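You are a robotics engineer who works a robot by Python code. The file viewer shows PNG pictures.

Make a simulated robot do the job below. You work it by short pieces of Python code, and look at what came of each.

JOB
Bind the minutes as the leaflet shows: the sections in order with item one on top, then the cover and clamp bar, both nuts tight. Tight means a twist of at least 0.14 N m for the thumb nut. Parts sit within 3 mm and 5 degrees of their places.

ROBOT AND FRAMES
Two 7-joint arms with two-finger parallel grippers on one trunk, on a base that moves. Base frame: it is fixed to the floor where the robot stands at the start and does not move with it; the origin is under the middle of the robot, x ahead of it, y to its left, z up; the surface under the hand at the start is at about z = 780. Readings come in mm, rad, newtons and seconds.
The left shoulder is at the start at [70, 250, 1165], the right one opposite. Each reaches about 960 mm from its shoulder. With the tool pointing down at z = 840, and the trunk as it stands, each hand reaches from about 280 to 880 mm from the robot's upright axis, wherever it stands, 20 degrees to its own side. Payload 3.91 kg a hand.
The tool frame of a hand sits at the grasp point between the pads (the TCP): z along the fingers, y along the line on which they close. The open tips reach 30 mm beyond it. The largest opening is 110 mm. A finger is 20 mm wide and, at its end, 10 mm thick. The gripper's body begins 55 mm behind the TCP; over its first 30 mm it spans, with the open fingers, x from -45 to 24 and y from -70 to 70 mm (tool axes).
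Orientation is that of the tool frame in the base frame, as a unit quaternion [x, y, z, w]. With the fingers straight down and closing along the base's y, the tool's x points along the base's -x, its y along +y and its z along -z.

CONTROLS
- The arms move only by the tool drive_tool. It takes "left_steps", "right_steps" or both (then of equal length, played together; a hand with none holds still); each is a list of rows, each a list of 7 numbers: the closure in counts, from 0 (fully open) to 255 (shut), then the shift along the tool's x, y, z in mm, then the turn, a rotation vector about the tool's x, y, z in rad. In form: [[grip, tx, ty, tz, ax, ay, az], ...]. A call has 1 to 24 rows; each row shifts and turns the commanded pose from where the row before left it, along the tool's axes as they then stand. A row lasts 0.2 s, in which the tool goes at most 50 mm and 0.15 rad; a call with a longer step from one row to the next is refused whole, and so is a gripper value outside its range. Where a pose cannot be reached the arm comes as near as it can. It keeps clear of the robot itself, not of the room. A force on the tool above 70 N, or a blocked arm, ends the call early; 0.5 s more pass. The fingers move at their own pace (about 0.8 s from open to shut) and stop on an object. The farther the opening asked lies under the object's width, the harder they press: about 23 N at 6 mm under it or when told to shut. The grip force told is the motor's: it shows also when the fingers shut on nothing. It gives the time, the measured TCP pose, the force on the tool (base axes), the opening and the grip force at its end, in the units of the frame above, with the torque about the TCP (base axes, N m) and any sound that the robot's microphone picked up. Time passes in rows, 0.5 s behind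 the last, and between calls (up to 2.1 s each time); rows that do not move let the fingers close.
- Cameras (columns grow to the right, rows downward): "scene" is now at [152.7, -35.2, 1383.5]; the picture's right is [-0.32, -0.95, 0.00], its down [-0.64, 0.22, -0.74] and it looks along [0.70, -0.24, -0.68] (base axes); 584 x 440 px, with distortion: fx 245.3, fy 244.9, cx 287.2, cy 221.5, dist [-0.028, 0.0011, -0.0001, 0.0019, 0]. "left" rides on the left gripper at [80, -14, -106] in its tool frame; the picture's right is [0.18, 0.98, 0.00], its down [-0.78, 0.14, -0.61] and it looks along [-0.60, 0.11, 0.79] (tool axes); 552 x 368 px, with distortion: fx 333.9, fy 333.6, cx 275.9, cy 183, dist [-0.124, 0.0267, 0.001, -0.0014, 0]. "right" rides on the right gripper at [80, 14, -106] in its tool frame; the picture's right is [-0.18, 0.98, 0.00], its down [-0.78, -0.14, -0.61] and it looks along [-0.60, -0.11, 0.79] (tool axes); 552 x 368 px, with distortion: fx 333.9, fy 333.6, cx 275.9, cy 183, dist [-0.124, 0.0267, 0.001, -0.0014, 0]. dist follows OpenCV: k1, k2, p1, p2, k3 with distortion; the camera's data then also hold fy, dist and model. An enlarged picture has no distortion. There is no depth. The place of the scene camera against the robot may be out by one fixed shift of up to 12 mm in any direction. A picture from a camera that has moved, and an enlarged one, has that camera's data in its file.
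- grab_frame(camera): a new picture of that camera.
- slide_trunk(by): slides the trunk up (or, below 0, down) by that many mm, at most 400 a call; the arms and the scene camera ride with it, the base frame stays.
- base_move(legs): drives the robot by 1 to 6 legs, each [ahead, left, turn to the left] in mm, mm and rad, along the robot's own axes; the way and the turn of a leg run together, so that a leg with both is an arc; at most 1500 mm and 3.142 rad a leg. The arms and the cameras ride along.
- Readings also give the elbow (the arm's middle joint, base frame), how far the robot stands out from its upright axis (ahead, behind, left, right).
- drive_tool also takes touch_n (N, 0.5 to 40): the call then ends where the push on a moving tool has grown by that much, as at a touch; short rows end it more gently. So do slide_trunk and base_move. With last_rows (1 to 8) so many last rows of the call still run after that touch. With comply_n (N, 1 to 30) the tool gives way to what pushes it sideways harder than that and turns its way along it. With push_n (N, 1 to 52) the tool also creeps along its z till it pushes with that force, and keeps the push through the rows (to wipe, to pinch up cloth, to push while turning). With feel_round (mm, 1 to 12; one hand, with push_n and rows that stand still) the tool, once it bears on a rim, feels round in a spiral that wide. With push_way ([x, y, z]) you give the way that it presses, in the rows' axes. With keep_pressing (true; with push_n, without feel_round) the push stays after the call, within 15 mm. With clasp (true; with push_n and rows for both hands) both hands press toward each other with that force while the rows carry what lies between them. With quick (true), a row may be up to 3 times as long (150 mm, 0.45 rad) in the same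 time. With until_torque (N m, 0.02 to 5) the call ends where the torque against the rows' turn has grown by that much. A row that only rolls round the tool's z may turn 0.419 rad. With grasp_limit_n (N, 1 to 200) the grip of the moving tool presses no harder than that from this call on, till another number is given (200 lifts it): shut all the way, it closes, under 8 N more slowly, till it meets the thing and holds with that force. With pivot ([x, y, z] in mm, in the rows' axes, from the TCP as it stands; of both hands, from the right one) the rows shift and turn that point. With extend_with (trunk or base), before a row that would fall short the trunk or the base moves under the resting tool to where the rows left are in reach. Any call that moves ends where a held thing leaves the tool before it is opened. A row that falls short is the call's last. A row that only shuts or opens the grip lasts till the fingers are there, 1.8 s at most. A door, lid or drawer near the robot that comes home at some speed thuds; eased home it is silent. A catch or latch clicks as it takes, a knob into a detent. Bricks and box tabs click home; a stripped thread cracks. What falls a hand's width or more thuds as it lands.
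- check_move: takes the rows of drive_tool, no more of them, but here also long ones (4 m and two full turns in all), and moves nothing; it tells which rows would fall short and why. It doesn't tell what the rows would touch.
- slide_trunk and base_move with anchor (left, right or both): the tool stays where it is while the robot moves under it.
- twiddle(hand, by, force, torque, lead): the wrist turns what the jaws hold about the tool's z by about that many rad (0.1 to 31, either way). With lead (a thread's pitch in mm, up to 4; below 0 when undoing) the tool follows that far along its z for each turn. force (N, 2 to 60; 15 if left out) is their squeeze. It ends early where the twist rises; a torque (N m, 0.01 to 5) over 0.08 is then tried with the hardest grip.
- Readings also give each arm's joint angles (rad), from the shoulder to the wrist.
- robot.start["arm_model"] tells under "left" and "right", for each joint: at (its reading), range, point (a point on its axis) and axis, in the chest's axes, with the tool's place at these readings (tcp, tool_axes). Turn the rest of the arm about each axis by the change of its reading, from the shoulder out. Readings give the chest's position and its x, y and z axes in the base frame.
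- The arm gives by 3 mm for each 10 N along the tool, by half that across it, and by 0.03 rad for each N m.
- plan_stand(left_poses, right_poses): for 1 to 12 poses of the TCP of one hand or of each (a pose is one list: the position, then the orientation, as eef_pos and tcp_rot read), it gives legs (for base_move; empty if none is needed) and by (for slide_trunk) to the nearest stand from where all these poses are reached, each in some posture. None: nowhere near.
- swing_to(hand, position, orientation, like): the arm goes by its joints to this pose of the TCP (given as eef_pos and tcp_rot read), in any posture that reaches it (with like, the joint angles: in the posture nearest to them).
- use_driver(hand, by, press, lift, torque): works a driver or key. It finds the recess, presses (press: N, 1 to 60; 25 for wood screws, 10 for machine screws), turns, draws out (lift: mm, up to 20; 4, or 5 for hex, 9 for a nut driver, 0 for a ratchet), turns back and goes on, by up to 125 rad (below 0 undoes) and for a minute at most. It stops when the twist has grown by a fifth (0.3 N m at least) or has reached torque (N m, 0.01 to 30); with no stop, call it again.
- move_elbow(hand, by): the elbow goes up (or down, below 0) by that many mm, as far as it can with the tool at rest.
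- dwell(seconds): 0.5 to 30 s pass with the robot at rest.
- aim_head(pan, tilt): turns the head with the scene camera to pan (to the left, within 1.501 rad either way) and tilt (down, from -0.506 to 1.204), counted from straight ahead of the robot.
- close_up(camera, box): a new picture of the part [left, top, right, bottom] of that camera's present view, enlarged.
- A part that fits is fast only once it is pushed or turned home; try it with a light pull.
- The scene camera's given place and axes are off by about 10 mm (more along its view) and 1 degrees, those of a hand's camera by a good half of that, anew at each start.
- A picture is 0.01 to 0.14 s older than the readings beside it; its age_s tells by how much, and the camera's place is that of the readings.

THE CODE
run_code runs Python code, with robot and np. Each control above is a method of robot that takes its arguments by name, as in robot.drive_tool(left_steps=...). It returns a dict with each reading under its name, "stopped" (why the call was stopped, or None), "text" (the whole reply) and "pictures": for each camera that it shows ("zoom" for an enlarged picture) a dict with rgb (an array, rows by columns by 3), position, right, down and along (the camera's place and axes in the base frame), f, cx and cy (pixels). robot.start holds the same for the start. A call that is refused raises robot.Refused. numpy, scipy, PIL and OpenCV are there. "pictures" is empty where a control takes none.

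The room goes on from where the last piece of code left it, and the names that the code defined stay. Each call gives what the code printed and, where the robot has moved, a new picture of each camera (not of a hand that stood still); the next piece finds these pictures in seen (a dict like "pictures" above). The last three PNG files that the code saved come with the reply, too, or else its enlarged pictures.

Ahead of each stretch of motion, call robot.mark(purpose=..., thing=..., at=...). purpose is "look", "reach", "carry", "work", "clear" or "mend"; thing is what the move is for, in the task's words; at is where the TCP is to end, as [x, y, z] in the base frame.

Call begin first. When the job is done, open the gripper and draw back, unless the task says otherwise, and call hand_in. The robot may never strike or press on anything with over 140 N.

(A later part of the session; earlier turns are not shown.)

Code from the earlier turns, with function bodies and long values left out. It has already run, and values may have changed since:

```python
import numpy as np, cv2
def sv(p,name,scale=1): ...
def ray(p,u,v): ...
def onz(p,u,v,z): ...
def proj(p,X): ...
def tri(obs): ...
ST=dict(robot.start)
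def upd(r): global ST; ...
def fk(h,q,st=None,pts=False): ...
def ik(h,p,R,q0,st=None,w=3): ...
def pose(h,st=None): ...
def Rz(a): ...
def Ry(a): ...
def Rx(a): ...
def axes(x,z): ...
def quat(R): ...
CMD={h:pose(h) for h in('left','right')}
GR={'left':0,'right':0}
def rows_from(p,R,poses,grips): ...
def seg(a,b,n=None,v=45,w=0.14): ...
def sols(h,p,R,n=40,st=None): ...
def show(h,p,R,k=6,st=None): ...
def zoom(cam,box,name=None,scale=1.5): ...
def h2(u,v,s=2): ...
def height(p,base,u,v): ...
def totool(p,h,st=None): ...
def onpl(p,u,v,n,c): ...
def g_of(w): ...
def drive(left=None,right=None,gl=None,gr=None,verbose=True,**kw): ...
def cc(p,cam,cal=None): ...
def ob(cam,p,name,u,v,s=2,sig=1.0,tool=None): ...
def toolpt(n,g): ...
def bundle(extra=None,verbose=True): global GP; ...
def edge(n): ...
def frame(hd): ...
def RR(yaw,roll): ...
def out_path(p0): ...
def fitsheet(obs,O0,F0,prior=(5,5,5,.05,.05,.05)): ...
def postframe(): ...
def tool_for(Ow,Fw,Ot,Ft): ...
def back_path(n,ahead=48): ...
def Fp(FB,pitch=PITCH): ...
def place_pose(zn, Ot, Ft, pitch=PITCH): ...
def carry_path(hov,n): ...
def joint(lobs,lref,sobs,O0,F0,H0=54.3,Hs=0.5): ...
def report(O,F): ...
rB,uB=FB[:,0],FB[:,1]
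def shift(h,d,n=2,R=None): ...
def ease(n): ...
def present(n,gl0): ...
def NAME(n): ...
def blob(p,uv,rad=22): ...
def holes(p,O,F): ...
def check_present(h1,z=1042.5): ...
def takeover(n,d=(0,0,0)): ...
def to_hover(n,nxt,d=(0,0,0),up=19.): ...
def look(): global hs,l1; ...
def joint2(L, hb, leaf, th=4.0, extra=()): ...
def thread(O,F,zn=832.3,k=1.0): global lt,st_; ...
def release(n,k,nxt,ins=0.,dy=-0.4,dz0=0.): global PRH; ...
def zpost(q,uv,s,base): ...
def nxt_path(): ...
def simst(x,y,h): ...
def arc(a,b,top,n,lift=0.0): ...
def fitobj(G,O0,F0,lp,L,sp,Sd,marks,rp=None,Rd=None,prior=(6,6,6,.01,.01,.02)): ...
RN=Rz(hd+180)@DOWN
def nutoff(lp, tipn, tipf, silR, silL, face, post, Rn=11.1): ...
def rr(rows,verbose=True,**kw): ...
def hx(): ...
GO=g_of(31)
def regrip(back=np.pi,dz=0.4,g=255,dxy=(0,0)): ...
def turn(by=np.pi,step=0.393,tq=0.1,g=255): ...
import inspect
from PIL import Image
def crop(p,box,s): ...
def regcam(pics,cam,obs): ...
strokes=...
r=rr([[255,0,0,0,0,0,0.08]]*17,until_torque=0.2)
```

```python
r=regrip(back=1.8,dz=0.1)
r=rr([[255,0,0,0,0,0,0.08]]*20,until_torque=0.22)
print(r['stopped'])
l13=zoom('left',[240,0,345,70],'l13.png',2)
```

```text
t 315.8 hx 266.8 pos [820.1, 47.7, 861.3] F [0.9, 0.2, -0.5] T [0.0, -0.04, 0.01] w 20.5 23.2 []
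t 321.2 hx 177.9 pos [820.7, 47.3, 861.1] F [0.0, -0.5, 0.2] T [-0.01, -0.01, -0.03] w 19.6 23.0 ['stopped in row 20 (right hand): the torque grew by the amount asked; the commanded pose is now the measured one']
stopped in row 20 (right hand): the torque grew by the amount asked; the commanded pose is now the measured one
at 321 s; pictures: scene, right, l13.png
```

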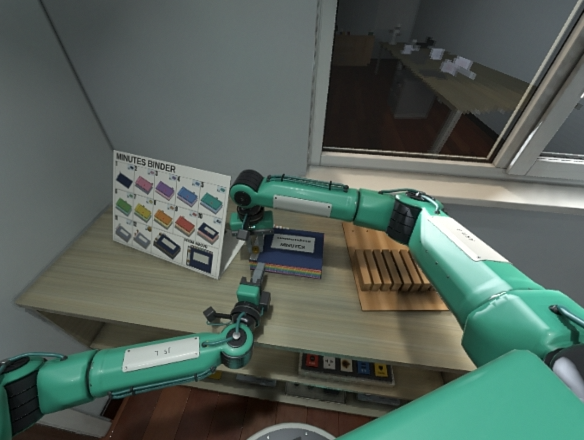

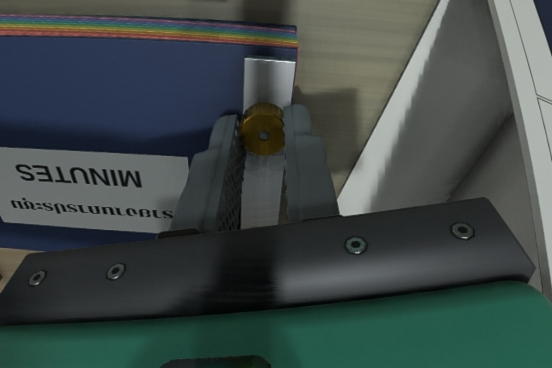

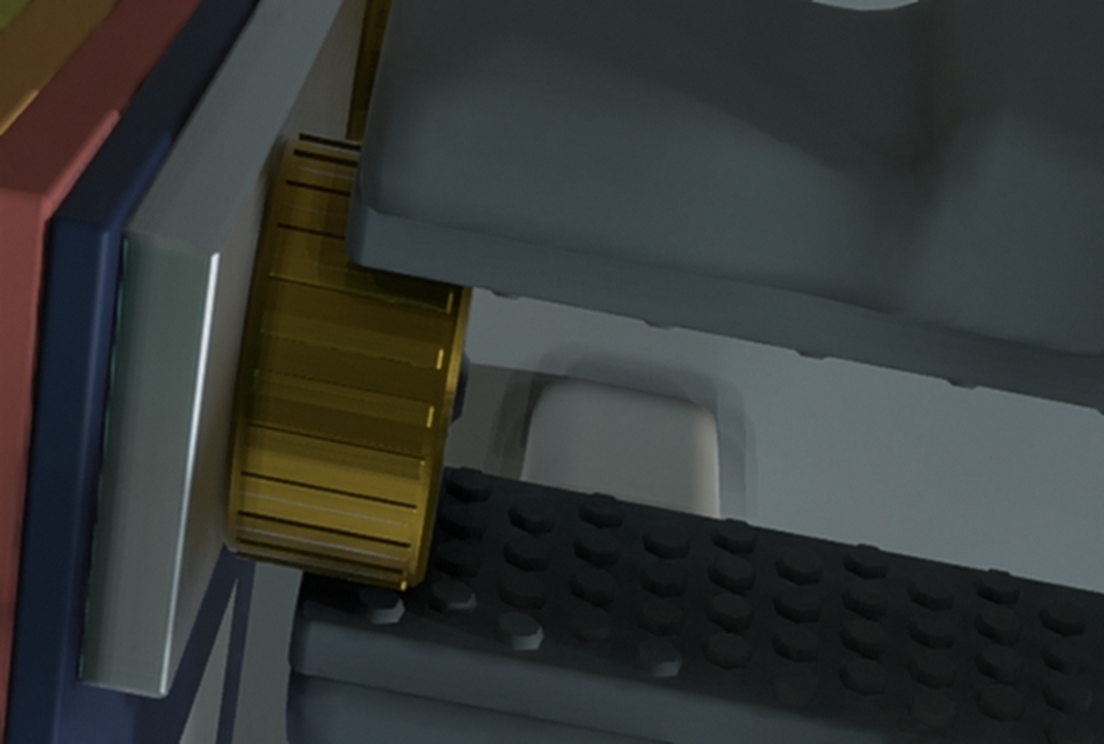

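```python
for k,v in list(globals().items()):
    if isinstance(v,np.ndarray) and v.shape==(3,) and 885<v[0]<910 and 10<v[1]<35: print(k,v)
print(GO,g_of(35),g_of(30),CMD['right'][0],hx())
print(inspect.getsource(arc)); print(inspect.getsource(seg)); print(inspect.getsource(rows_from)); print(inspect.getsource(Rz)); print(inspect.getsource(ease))
print(RN)
print(ST['right_joint angles'] if 'right_joint angles' in ST else ST.keys())
sb=zoom('scene',[235,205,335,290],'sb.png',2)
lb=zoom('left',[150,0,450,200],'lb.png',2)
```

```text
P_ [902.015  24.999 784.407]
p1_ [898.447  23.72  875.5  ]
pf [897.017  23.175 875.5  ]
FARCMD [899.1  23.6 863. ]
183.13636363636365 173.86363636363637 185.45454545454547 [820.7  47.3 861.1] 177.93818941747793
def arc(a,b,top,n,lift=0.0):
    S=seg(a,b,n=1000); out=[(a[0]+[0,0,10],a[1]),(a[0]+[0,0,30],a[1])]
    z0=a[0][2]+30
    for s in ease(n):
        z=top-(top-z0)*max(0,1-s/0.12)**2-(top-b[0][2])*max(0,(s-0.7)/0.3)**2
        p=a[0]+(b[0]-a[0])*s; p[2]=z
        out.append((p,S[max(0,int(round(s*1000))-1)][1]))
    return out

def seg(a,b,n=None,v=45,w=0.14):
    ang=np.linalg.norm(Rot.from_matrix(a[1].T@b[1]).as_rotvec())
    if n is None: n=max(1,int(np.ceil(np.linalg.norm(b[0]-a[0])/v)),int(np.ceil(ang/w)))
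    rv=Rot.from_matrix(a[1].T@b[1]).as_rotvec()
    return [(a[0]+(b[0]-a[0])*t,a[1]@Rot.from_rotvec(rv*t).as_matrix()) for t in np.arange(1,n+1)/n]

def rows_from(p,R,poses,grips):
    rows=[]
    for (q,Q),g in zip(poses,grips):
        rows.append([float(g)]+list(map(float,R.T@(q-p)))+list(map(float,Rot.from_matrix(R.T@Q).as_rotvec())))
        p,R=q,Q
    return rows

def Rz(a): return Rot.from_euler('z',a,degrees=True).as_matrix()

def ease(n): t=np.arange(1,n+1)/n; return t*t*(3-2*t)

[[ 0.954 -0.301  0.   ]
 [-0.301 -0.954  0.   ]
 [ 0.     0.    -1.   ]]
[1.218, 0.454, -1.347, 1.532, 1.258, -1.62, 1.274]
at 321 s; pictures: sb.png, lb.png
```

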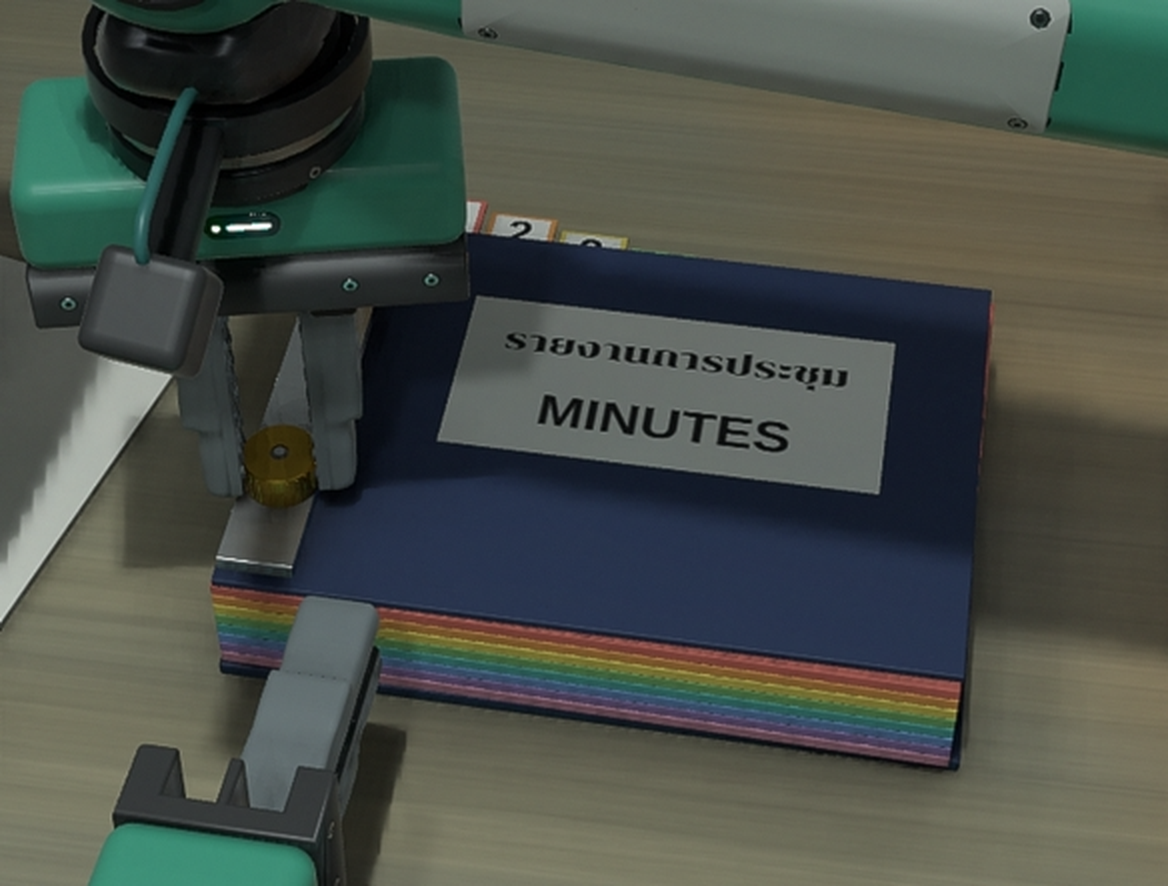

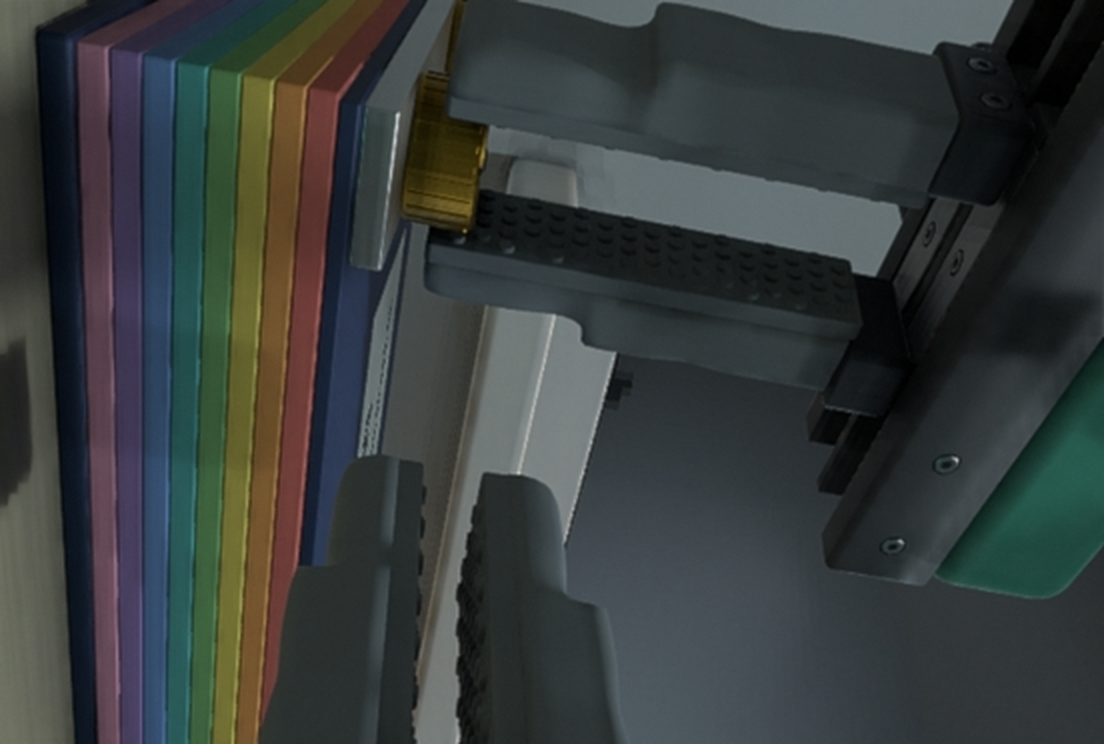

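```python
zl=zoom('scene',[195,160,275,290],'zl.png',2)
```

```text
at 321 s; pictures: zl.png
```

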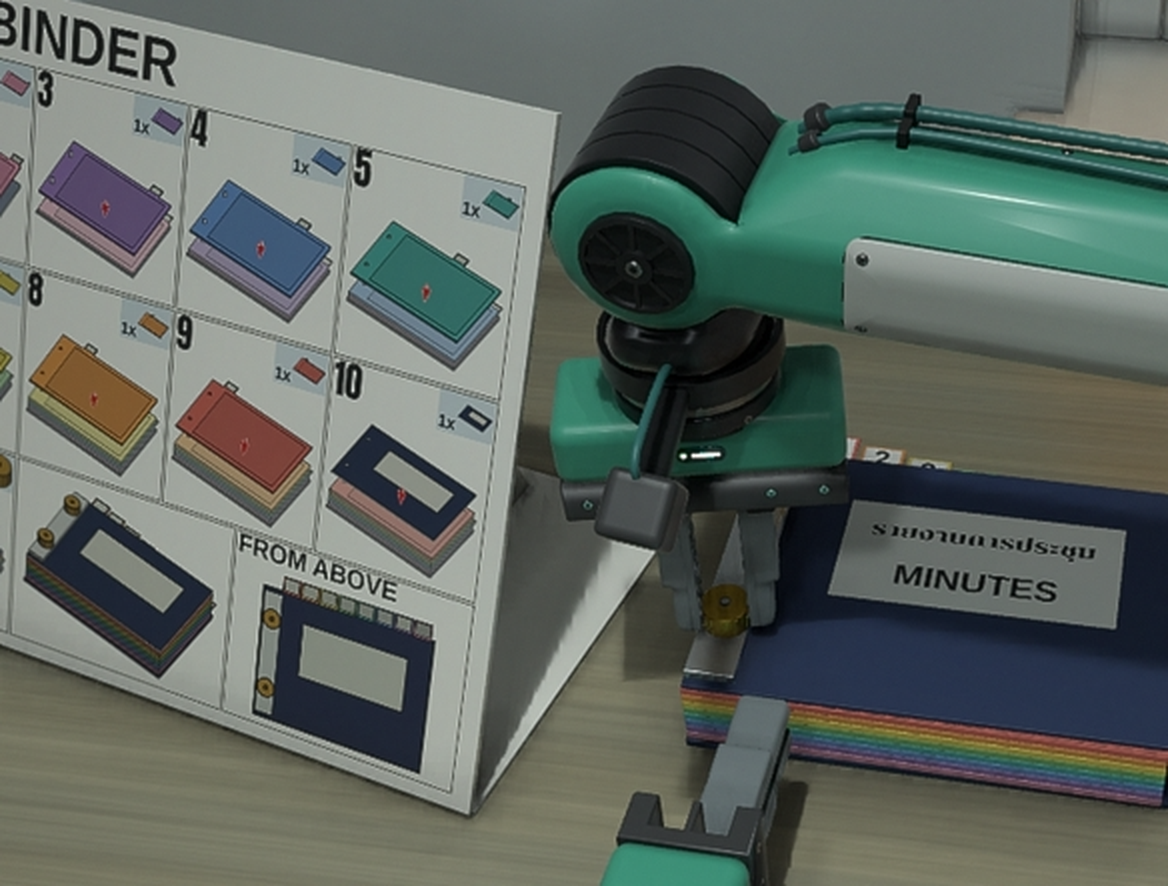

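```python
c=cc(zl,'scene')
A=onz(c,*h2(472,816),780.0); Bq=onz(c,*h2(655,555),780.0)
dirn=(Bq-A)/np.linalg.norm(Bq-A); nrm=np.cross(dirn,[0,0,1])
T=onpl(c,*h2(559,112),nrm,nrm@A)
print(A,Bq,T,np.degrees(np.arctan2(dirn[1],dirn[0])))
edge=np.array([A+(T-A)*t for t in np.linspace(0,1,140)])
def boxd(P,lo,hi):
    return np.linalg.norm(np.maximum(0,np.maximum(lo-P,P-hi)),axis=1).min()
def clear(p,R):
    P=(edge-(p+[5,2,0]))@R
    d1=boxd(P,np.array([-26,-72,-85]),np.array([26,72,-55]))
    d2=boxd(P,np.array([-32,-70,-125]),np.array([32,70,-85]))
    d3=boxd(P,np.array([-46,-22,-100]),np.array([0,22,-55]))
    d4=boxd(P,np.array([58,-10,-135]),np.array([105,38,-85]))
    d5=boxd(P,np.array([-45,-45,-260]),np.array([45,45,-125]))
    return np.round([d1,d2,d3,d4,d5],0)
def RH(h): return Rz(h-342.5)@RN
a=CMD['right'][0].copy(); b=np.array([898.4,23.3,862.6]); h0=hx(); h1=292.
n=15
path=[]
for i in range(1,n+1):
    t=i/n; s=np.clip((t-0.1)/0.8,0,1); s=s*s*(3-2*s)
    p=a+(b-a)*s; p[2]=a[2]+(b[2]-a[2])*t+13*min(1,t/0.2,(1-t)/0.2)
    path.append((p,RH(h0+(h1-h0)*t)))
    print(i,p.round(1),round(h0+(h1-h0)*t),clear(*path[-1]))
for h in (342,320,300,270,240,210,180,162): print(h,'near',clear(a,RH(h)),'far',clear(b,RH(h)))
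```

```text
[765.831 164.514 780.   ] [907.94   85.253 780.   ] [ 897.487   91.083 1043.971] -29.150775959790156
1 [820.7  47.3 865.5] 186 [ 0.  0. 36. 89.  9.]
2 [821.1  47.2 870. ] 193 [ 3.  9. 30. 97. 12.]
3 [824.   46.3 874.4] 201 [ 10.  15.  24. 103.  17.]
4 [829.4  44.6 874.5] 208 [ 15.  18.  22. 107.  17.]
5 [836.7  42.4 874.6] 216 [ 19.  20.  20. 109.  16.]
6 [845.3  39.7 874.7] 224 [ 23.  22.  20. 112.  16.]
7 [854.7  36.8 874.8] 231 [ 27.  24.  22. 115.  15.]
8 [864.4  33.8 874.9] 239 [ 33.  28.  24. 119.  16.]
9 [873.8  30.9 875. ] 246 [ 39.  31.  27. 120.  16.]
10 [882.4  28.2 875.1] 254 [ 46.  35.  31. 123.  16.]
11 [889.7  26.  875.2] 262 [ 53.  39.  34. 125.  18.]
12 [895.1  24.3 875.3] 269 [ 59.  43.  37. 127.  20.]
13 [898.   23.4 871.1] 277 [ 66.  47.  42. 130.  21.]
14 [898.4  23.3 866.8] 284 [ 70.  50.  46. 130.  20.]
15 [898.4  23.3 862.6] 292 [ 73.  51.  49. 130.  18.]
342 near [ 1.  0. 50. 61. 19.] far [ 47.  22.  51. 109.  16.]
320 near [ 1.  0. 42. 82. 27.] far [ 65.  41.  44. 120.   2.]
300 near [20.  0. 29. 99. 20.] far [ 73.  50.  48. 128.  15.]
270 near [ 41.  25.  21. 119.  10.] far [ 64.  48.  44. 132.  21.]
240 near [ 45.  39.  25. 129.  27.] far [ 33.  22.  55. 114.   9.]
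210 near [ 19.  21.  22. 110.  20.] far [32. 16. 70. 85. 15.]
180 near [ 0.  0. 41. 82. 10.] far [30. 11. 73. 50. 21.]
162 near [ 1.  0. 49. 63. 19.] far [47. 22. 76. 28. 16.]
at 321 s; pictures: none, as the robot has not moved
```

```python
r0=robot.grab_frame(camera='right')['pictures']['right']
n=16; h1=296.
path=[(a.copy(),CMD['right'][1])]
R0=CMD['right'][1]
for i in range(1,n+1):
    t=i/n; s=np.clip((t-0.17)/0.73,0,1); s=s*s*(3-2*s)
    p=a+(b-a)*s; p[2]=a[2]+(b[2]-a[2])*t+12*np.clip(min((t-0.04)/0.21,(1-t)/0.19),0,1)
    path.append((p,RH(h0+(h1-h0)*t)))
robot.mark(purpose='reach',thing='first thumb nut',at=[float(v) for v in b])
rows=rows_from(*CMD['right'],path,[g_of(36)]*len(path))
print(robot.check_move(right_steps=rows)['text'])
drive(right=path,gr=g_of(36))
l14=zoom('left',[240,0,345,70],'l14.png',2); r14=zoom('right',[215,85,320,175],'r14.png',2)
```

```text
every row is in reach
right t 325.3 stop None pos [897.3  23.  863.1] err [-1.1 -0.3  0.5] rot err [-0.21 -0.55  0.25] F [0.2, -0.2, -0.5] T [-0.01, 0.0, 0.01] w 35.7 0.0 q [1.34, 0.436, -1.468, 1.29, 1.36, -1.513, -0.977]
  >> ["right joints allow a turn about the tool's z of: [4.014, -1.92]"]
at 325 s; pictures: scene, right, l14.png, r14.png
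```

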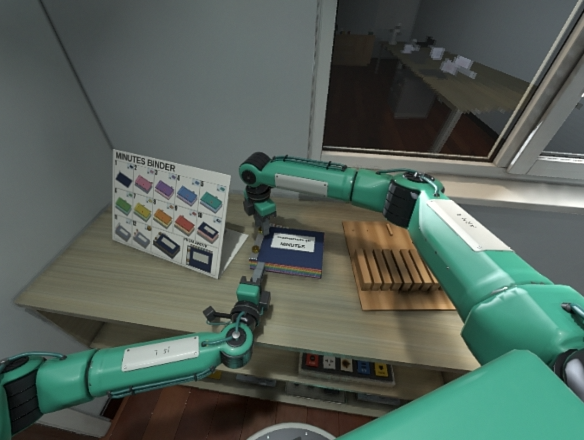

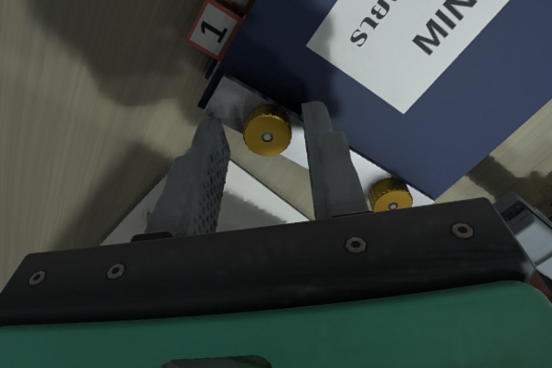

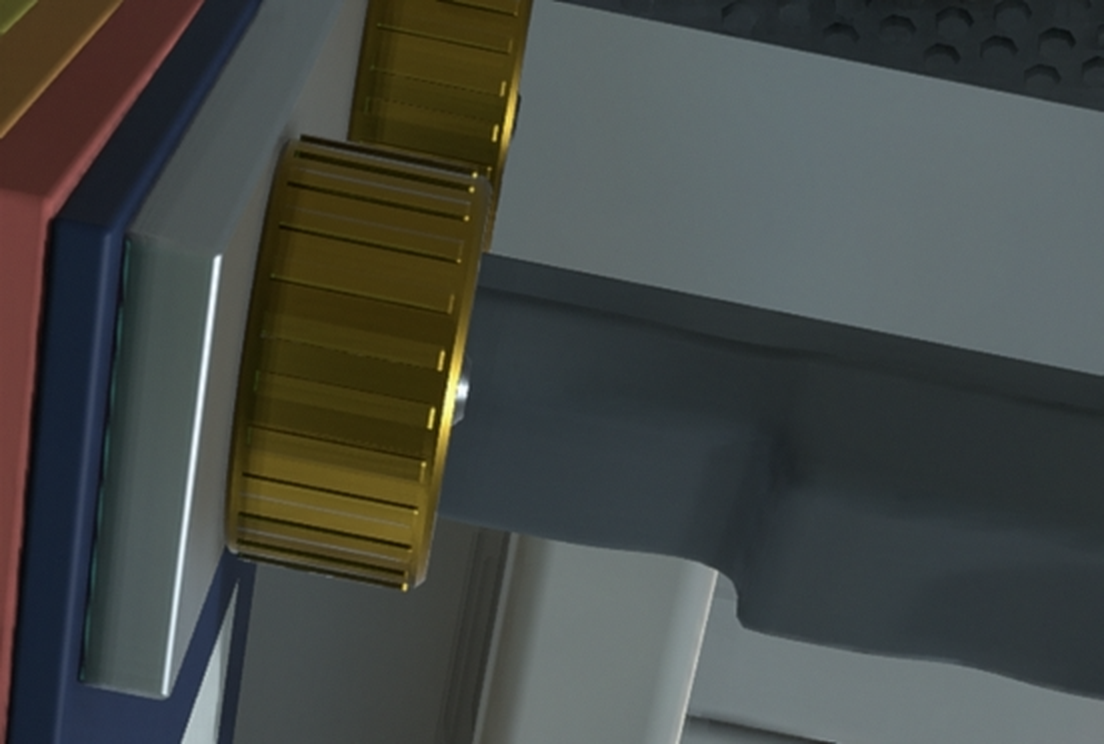

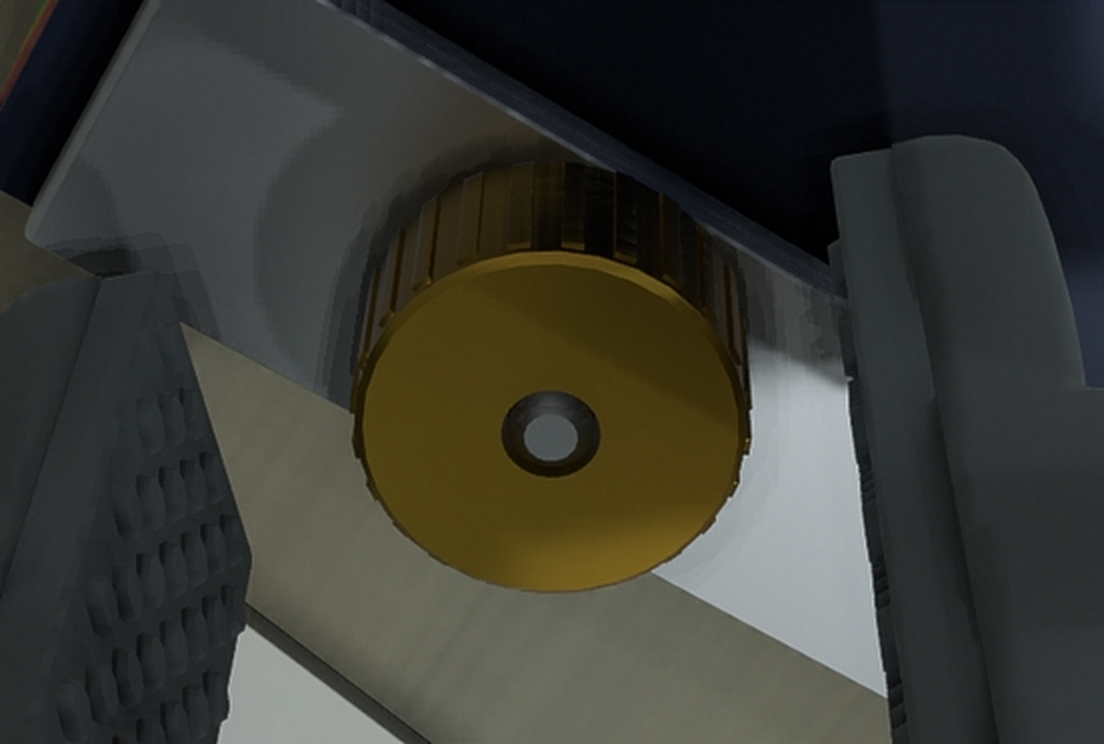

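```python
im=Image.fromarray(r0['rgb']).crop((243,115,283,155)).resize((800,800),Image.BICUBIC); im.save('r0c.png')
q=cc(r14,'right'); p,R=pose('right')
for z in (837.5,838.5):
    X=onz(q,*h2(550,433),z); print(z,R.T@(X-p))
```

```text
837.5 [-6.147 -0.274 25.558]
838.5 [-5.568 -0.144 24.561]
at 325 s; pictures: r0c.png
```

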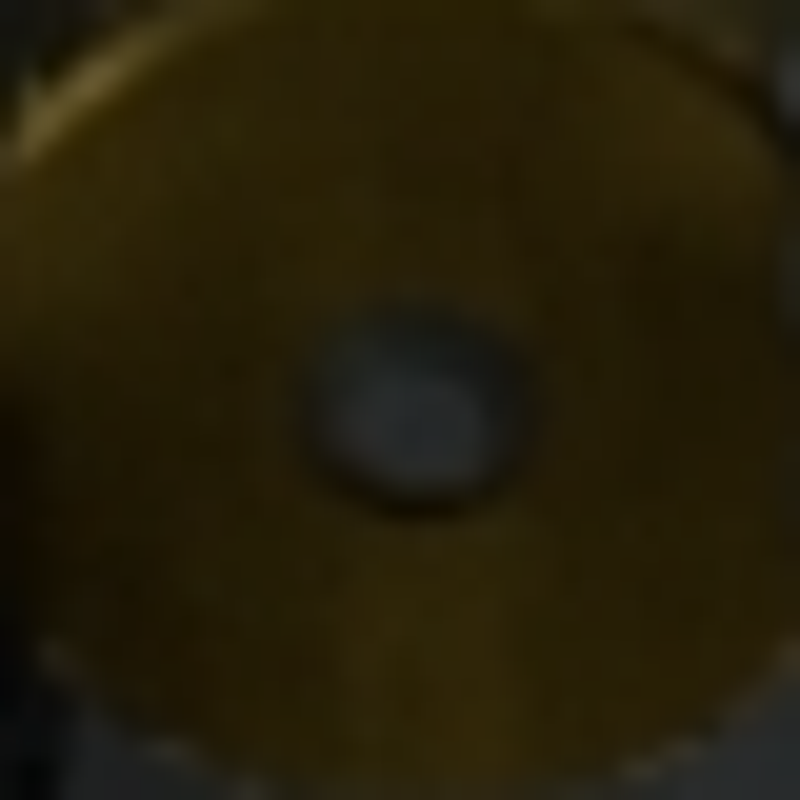

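```python
def tl(pic,uv,z=23.):
    q=cc(pic,'right'); P,R=pose('right')
    return q,uv
rn=robot.grab_frame(camera='right')['pictures']['right']
P,R=pose('right')
def intool(pic,uv,z=23.):
    q=totool(cc(pic,'right'),'right'); return onz(q,*uv,z)
d=intool(r14,h2(550,433))-intool(rn,(263.4,135.0)); print(d)
d=np.clip(d,-2.5,2.5)
robot.mark(purpose='work',thing='first thumb nut',at=[float(v) for v in P+R@[d[0],d[1],0]])
r=rr([[g_of(30),d[0],d[1],0,0,0,0],[255,0,0,0,0,0,0]])
r=rr([[255,0,0,0,0,0,0.08]]*24,until_torque=0.21)
l15=zoom('left',[240,0,345,70],'l15.png',2)
```

```text
[-1.226  1.506  0.   ]
t 326.0 hx 296.2 pos [896.4, 23.0, 863.7] F [0.4, -2.0, 0.8] T [0.01, 0.0, 0.04] w 20.9 23.3 []
t 330.3 hx 214.6 pos [896.8, 24.0, 863.8] F [-0.3, 0.4, 0.9] T [0.03, 0.04, 0.01] w 19.8 22.8 ['stopped in row 20 (right hand): the torque grew by the amount asked; the commanded pose is now the measured one']
at 330 s; pictures: scene, right, l15.png
```

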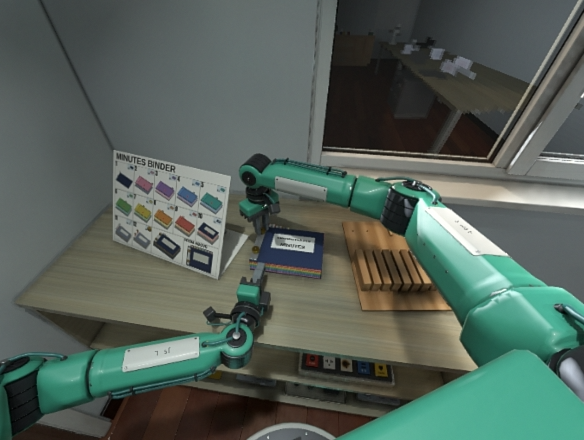

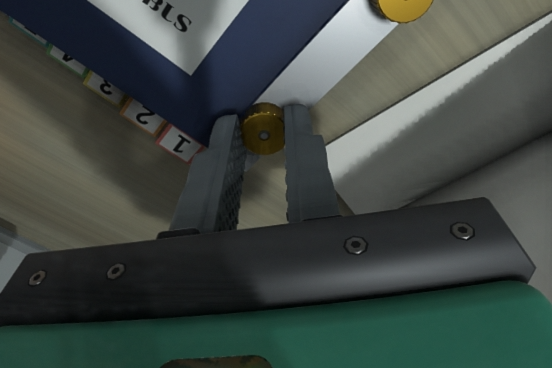

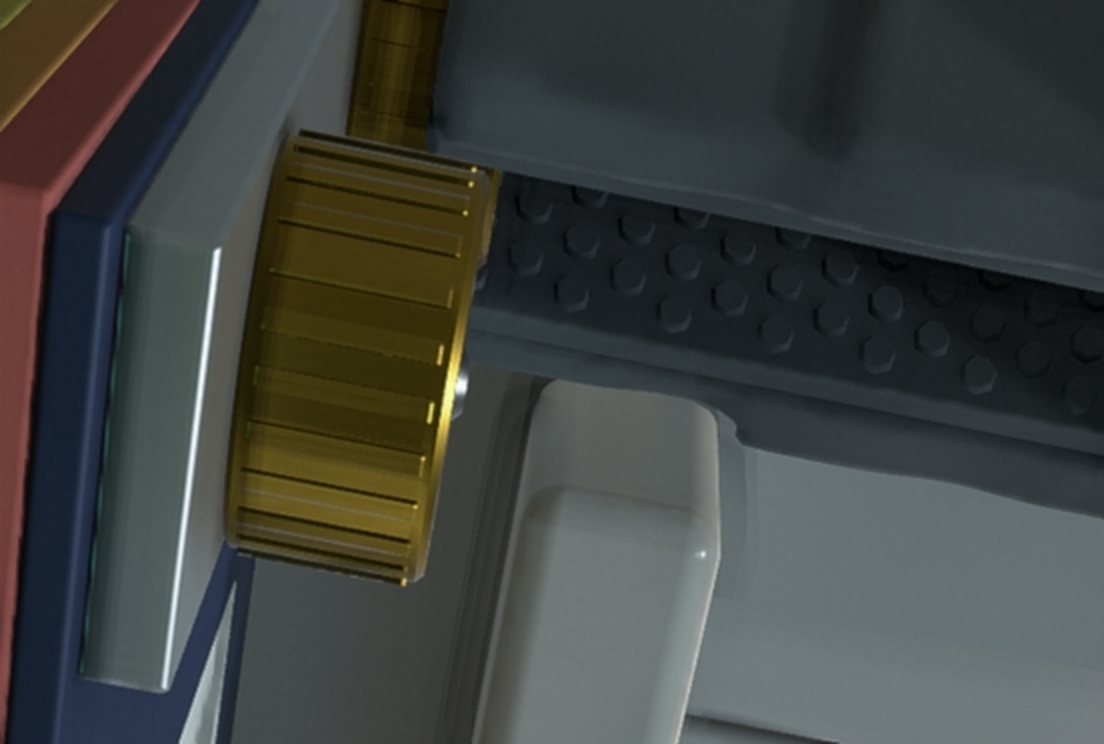

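```python
pl,Rl=CMD['left']; print(pl,Rl.round(3),GR)
pr,Rr=CMD['right']; print(pr)
n=12
e=ease(n)
RP=[(pr.copy(),Rr)]; LP=[(pl.copy(),Rl)]
for i,s in enumerate(e):
    t=(i+1)/n
    sx=np.clip((t-0.17)/0.83,0,1); sx=sx*sx*(3-2*sx)
    up=120*(1-(1-t)**2)
    RP.append((pr+(150*rB-130*uB)*sx+[0,0,up],Rr))
    LP.append((pl+(-130*uB-70*rB)*s+[0,0,90*s],Rl))
gR=[g_of(40)]*3+list(np.linspace(g_of(40),0,n-2))
gL=[GR['left']]*5+list(np.linspace(GR['left'],0,n-4))
ra=rows_from(*CMD['right'],RP,gR); la=rows_from(*CMD['left'],LP,gL)
print(robot.check_move(left_steps=la,right_steps=ra)['text'])
for (p,R),(q,Q) in zip(RP,LP): print(p.round(0),clear(p,R),q.round(0))
```

```text
[724.2  41.4 844.1] [[ 0.292  0.069  0.954]
 [ 0.956 -0.019 -0.291]
 [-0.002  0.997 -0.071]] {'left': 237.61363636363637, 'right': 255}
[896.8  24.  863.8]
every row is in reach
[897.  24. 864.] [29. 13. 67. 90. 12.] [724.  41. 844.]
[897.  24. 883.] [21.  5. 59. 90. 12.] [722.  43. 846.]
[897.  24. 900.] [13.  0. 51. 90. 12.] [717.  49. 851.]
[892.  21. 916.] [ 6.  0. 43. 95. 12.] [708.  58. 858.]
[880.  14. 930.] [ 17.  14.  37. 109.  18.] [698.  69. 867.]
[861.   2. 943.] [ 38.  38.  44. 131.  40.] [685.  81. 878.]
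[838. -12. 954.] [ 66.  67.  64. 158.  68.] [673.  94. 889.]
[813. -28. 963.] [ 96.  98.  90. 188.  98.] [660. 107. 900.]
[788. -43. 970.] [127. 128. 117. 218. 127.] [648. 120. 911.]
[764. -57. 976.] [155. 156. 142. 245. 155.] [637. 131. 920.]
[745. -69. 980.] [177. 179. 164. 267. 177.] [629. 139. 927.]
[732. -77. 983.] [193. 194. 179. 283. 192.] [623. 145. 932.]
[728. -80. 984.] [198. 200. 184. 288. 198.] [621. 147. 934.]
at 330 s; pictures: scene
```

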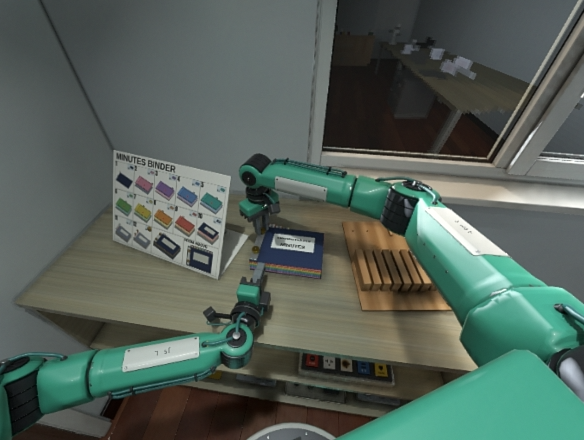

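```python
n=14
RP=[(pr.copy(),Rr)]; LP=[(pl.copy(),Rl)]
for i in range(1,n+1):
    t=i/n; s=t*t*(3-2*t)
    sx=np.clip((t-0.13)/0.87,0,1); sx=sx*sx*(3-2*sx)
    up=min(i*8,16)+114*(1-(1-sx)**2)
    RP.append((pr+(300*rB-80*uB)*sx+[0,0,up],Rr))
    LP.append((pl+(-130*uB-70*rB)*s+[0,0,90*s],Rl))
gR=[g_of(40)]*5+list(np.linspace(g_of(40),0,n-4))
gL=[GR['left']]*6+list(np.linspace(GR['left'],0,n-5))
ra=rows_from(*CMD['right'],RP,gR); la=rows_from(*CMD['left'],LP,gL)
t=robot.check_move(left_steps=la,right_steps=ra)['text']; print(t)
m=min(clear(p,R).min() for p,R in RP[1:]); print([clear(p,R).min() for p,R in RP], max(np.linalg.norm(w[1:4]) for w in ra))
if 'every row is in reach' in t and m>=5:
    robot.mark(purpose='clear',thing='bound minutes',at=[float(v) for v in RP[-1][0]])
    drive(left=LP,right=RP,gl=gL,gr=gR)
    sb=zoom('scene',[235,205,335,290],'sb.png',2)
    sl=zoom('scene',[100,140,340,300],'sl.png',2)
```

```text
every row is in reach
[np.float64(12.0), np.float64(10.0), np.float64(6.0), np.float64(6.0), np.float64(22.0), np.float64(48.0), np.float64(80.0), np.float64(117.0), np.float64(155.0), np.float64(194.0), np.float64(230.0), np.float64(262.0), np.float64(287.0), np.float64(303.0), np.float64(309.0)] 40.959029814378006
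left t 334.6 stop None pos [622.2 147.1 935.5] err [ 0.915 -0.17   1.4  ] rot err [0.1  0.28 0.05] F [-0.3, 0.1, 0.5] T [-0.02, 0.0, 0.01] w 109.5 0.0 q [0.935, 0.712, -1.745, 2.375, -0.696, -1.223, 0.014]
right t 334.6 stop None pos [ 730.1 -236.2  994.5] err [-0.145  1.829  0.7  ] rot err [-0.07 -0.14  0.14] F [-0.2, -0.4, -0.3] T [0.03, -0.03, 0.0] w 109.8 0.2 q [1.299, 1.229, -1.199, 2.096, 1.548, -1.709, 0.443]
  >> ["left joints allow a turn about the tool's z of: [3.665, -5.061]", "right joints allow a turn about the tool's z of: [2.443, -3.316]"]
at 335 s; pictures: scene, right, left, sb.png, sl.png
```

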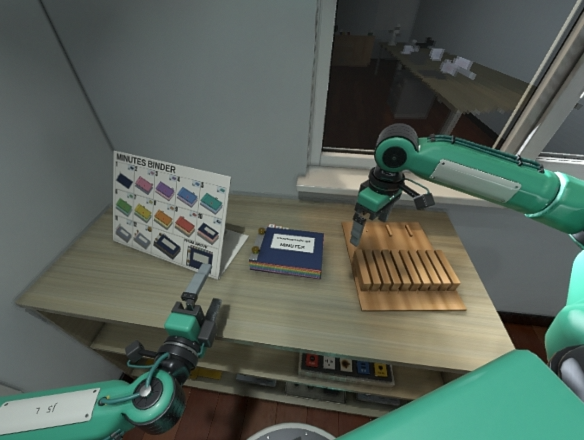

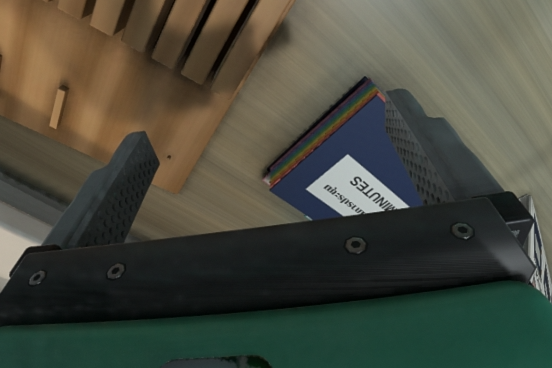

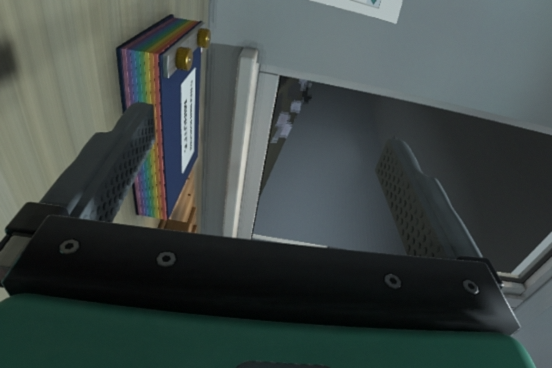

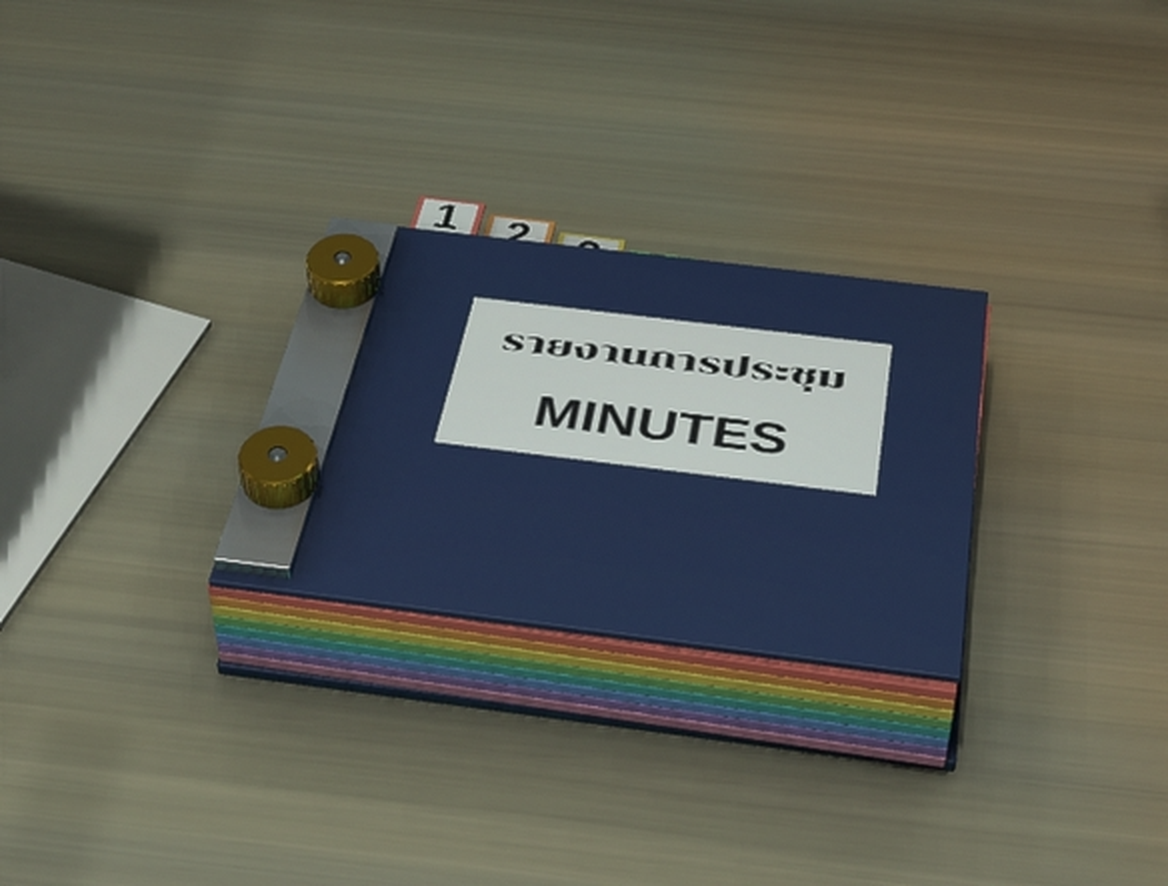

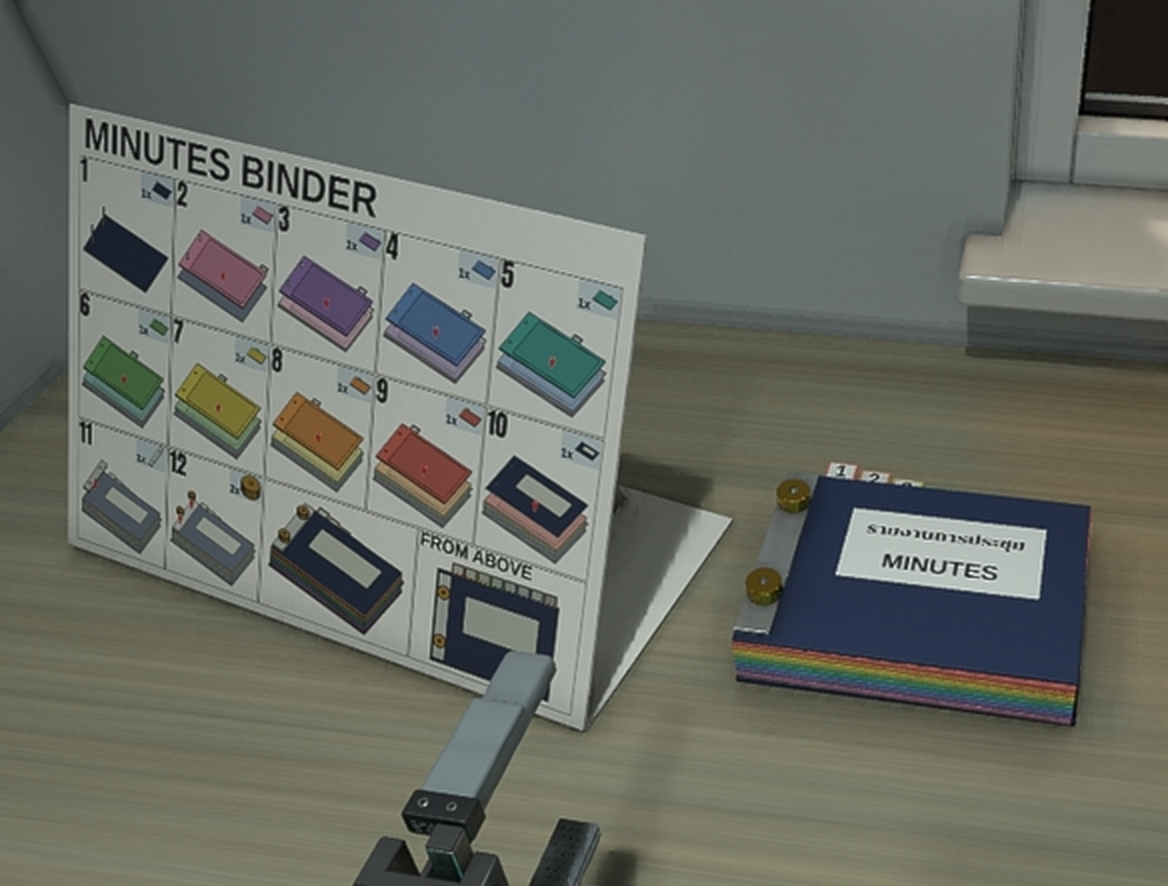

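```python
z1=zoom('left',[95,5,235,105],'z1.png',2)
z2=zoom('right',[250,65,430,215],'z2.png',2)
z3=zoom('scene',[330,205,480,320],'z3.png',2)
```

```text
at 335 s; pictures: z1.png, z2.png, z3.png
```

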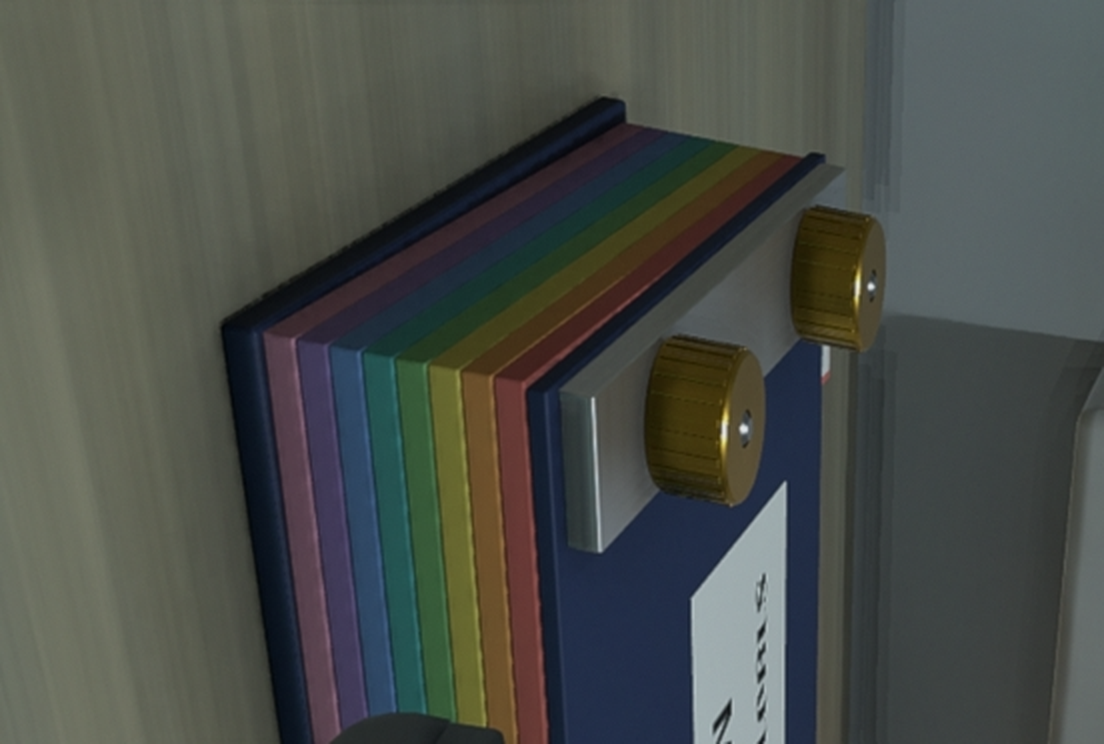

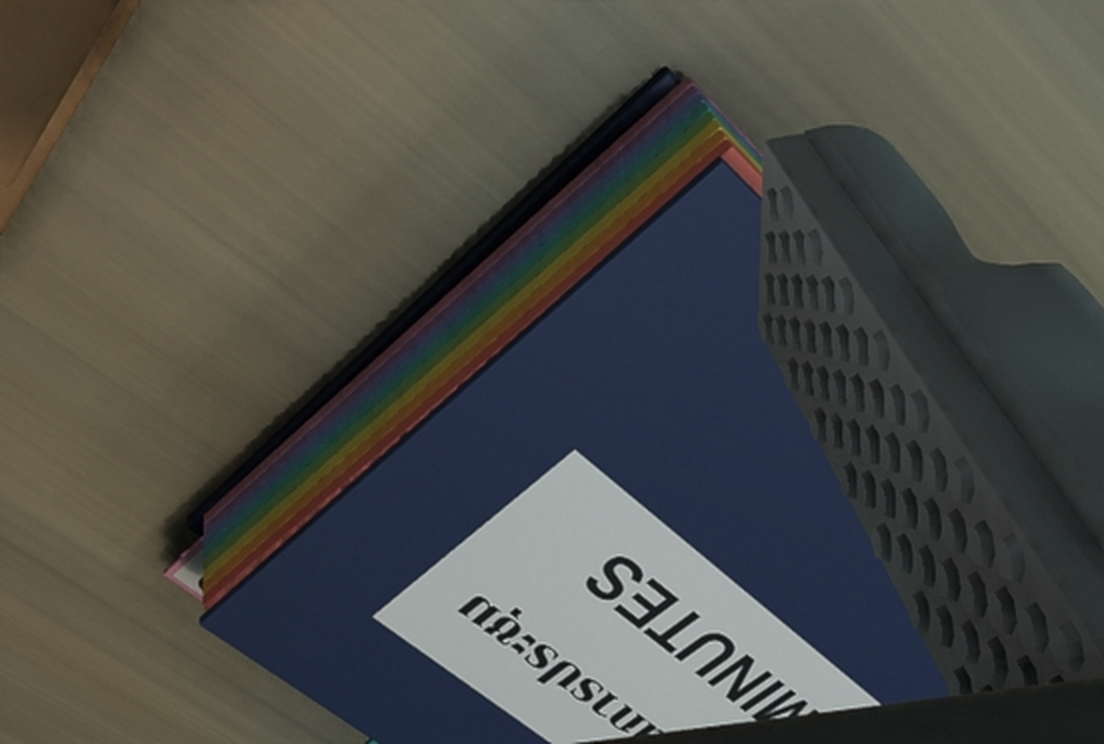

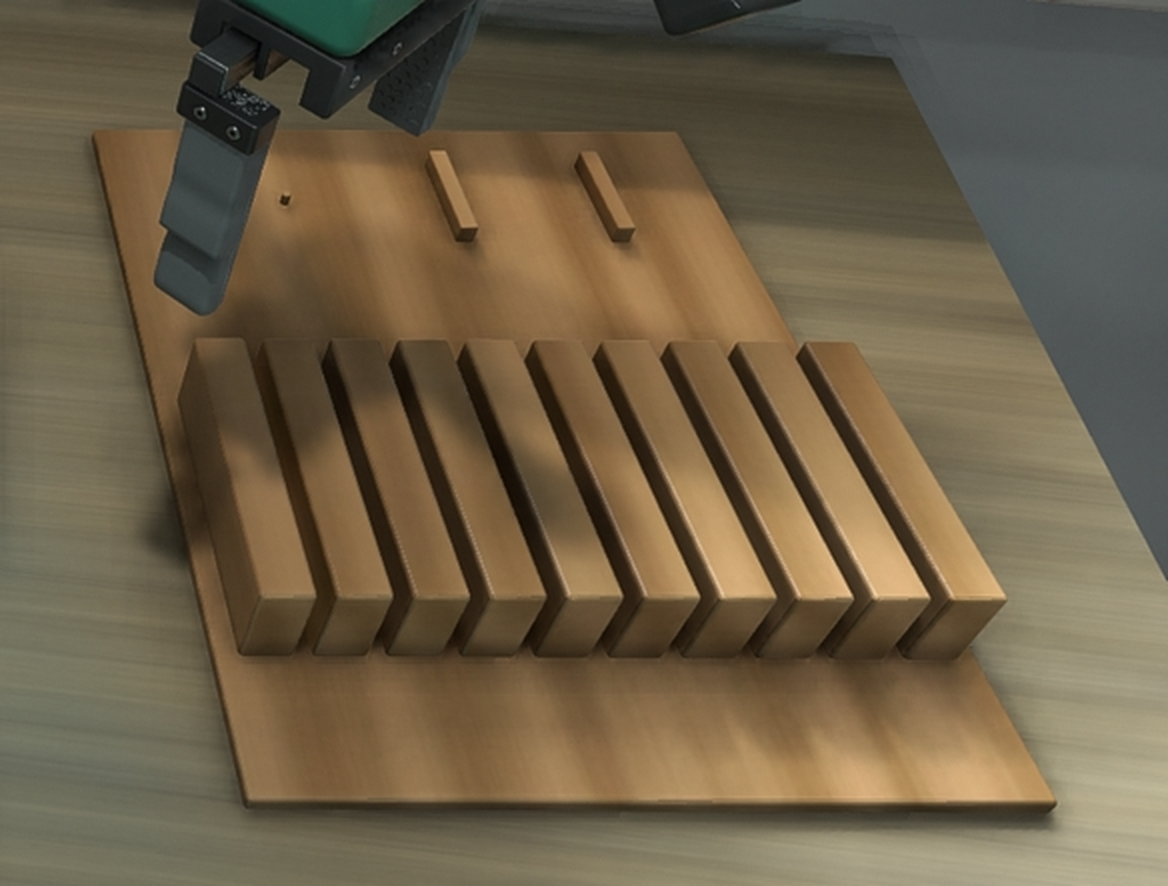

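```python
zc=zoom('scene',[305,258,335,285],'zc.png',2)
zd=zoom('scene',[240,252,270,279],'zd.png',2)
c=cc(sb,'scene')
n_=onz(c,*h2(277,454),838.8); f_=onz(c,*h2(342,258),838.8); u=(f_-n_)/np.linalg.norm(f_-n_); r_=np.cross(u,[0,0,1]); print('post spacing',np.linalg.norm(f_-n_))
def rel(uv,z): d=onz(c,*h2(*uv),z)-n_; return np.array([d@r_,d@u])
for nm,a_,b_,z in(('cover near',(210,579),(958,676),822),('base near',(219,673),(955,770),780),('pink near',(218,661),(947,763),784.4),('label near',(435,442),(876,495),822),('bar near',(215,560),(290,568),826.5)):
    A_,B_=rel(a_,z),rel(b_,z); print(nm,A_.round(1),B_.round(1),'yaw',round(np.degrees(np.arctan2(*(B_-A_)[::-1])),2))
print('cover FR',rel((988,292),822))
```

```text
post spacing 80.11440570802358
cover near [-12.2 -33.8] [197.1 -34.4] yaw -0.14
base near [-13.7 -35.7] [200.2 -35.6] yaw 0.01
pink near [-13.8 -34.6] [197.6 -36.7] yaw -0.56
label near [39.8 25.6] [170.1  25.5] yaw -0.02
bar near [-11.2 -30.5] [ 10.3 -30. ] yaw 1.37
cover FR [198.164 112.94 ]
at 335 s; pictures: zc.png, zd.png
```

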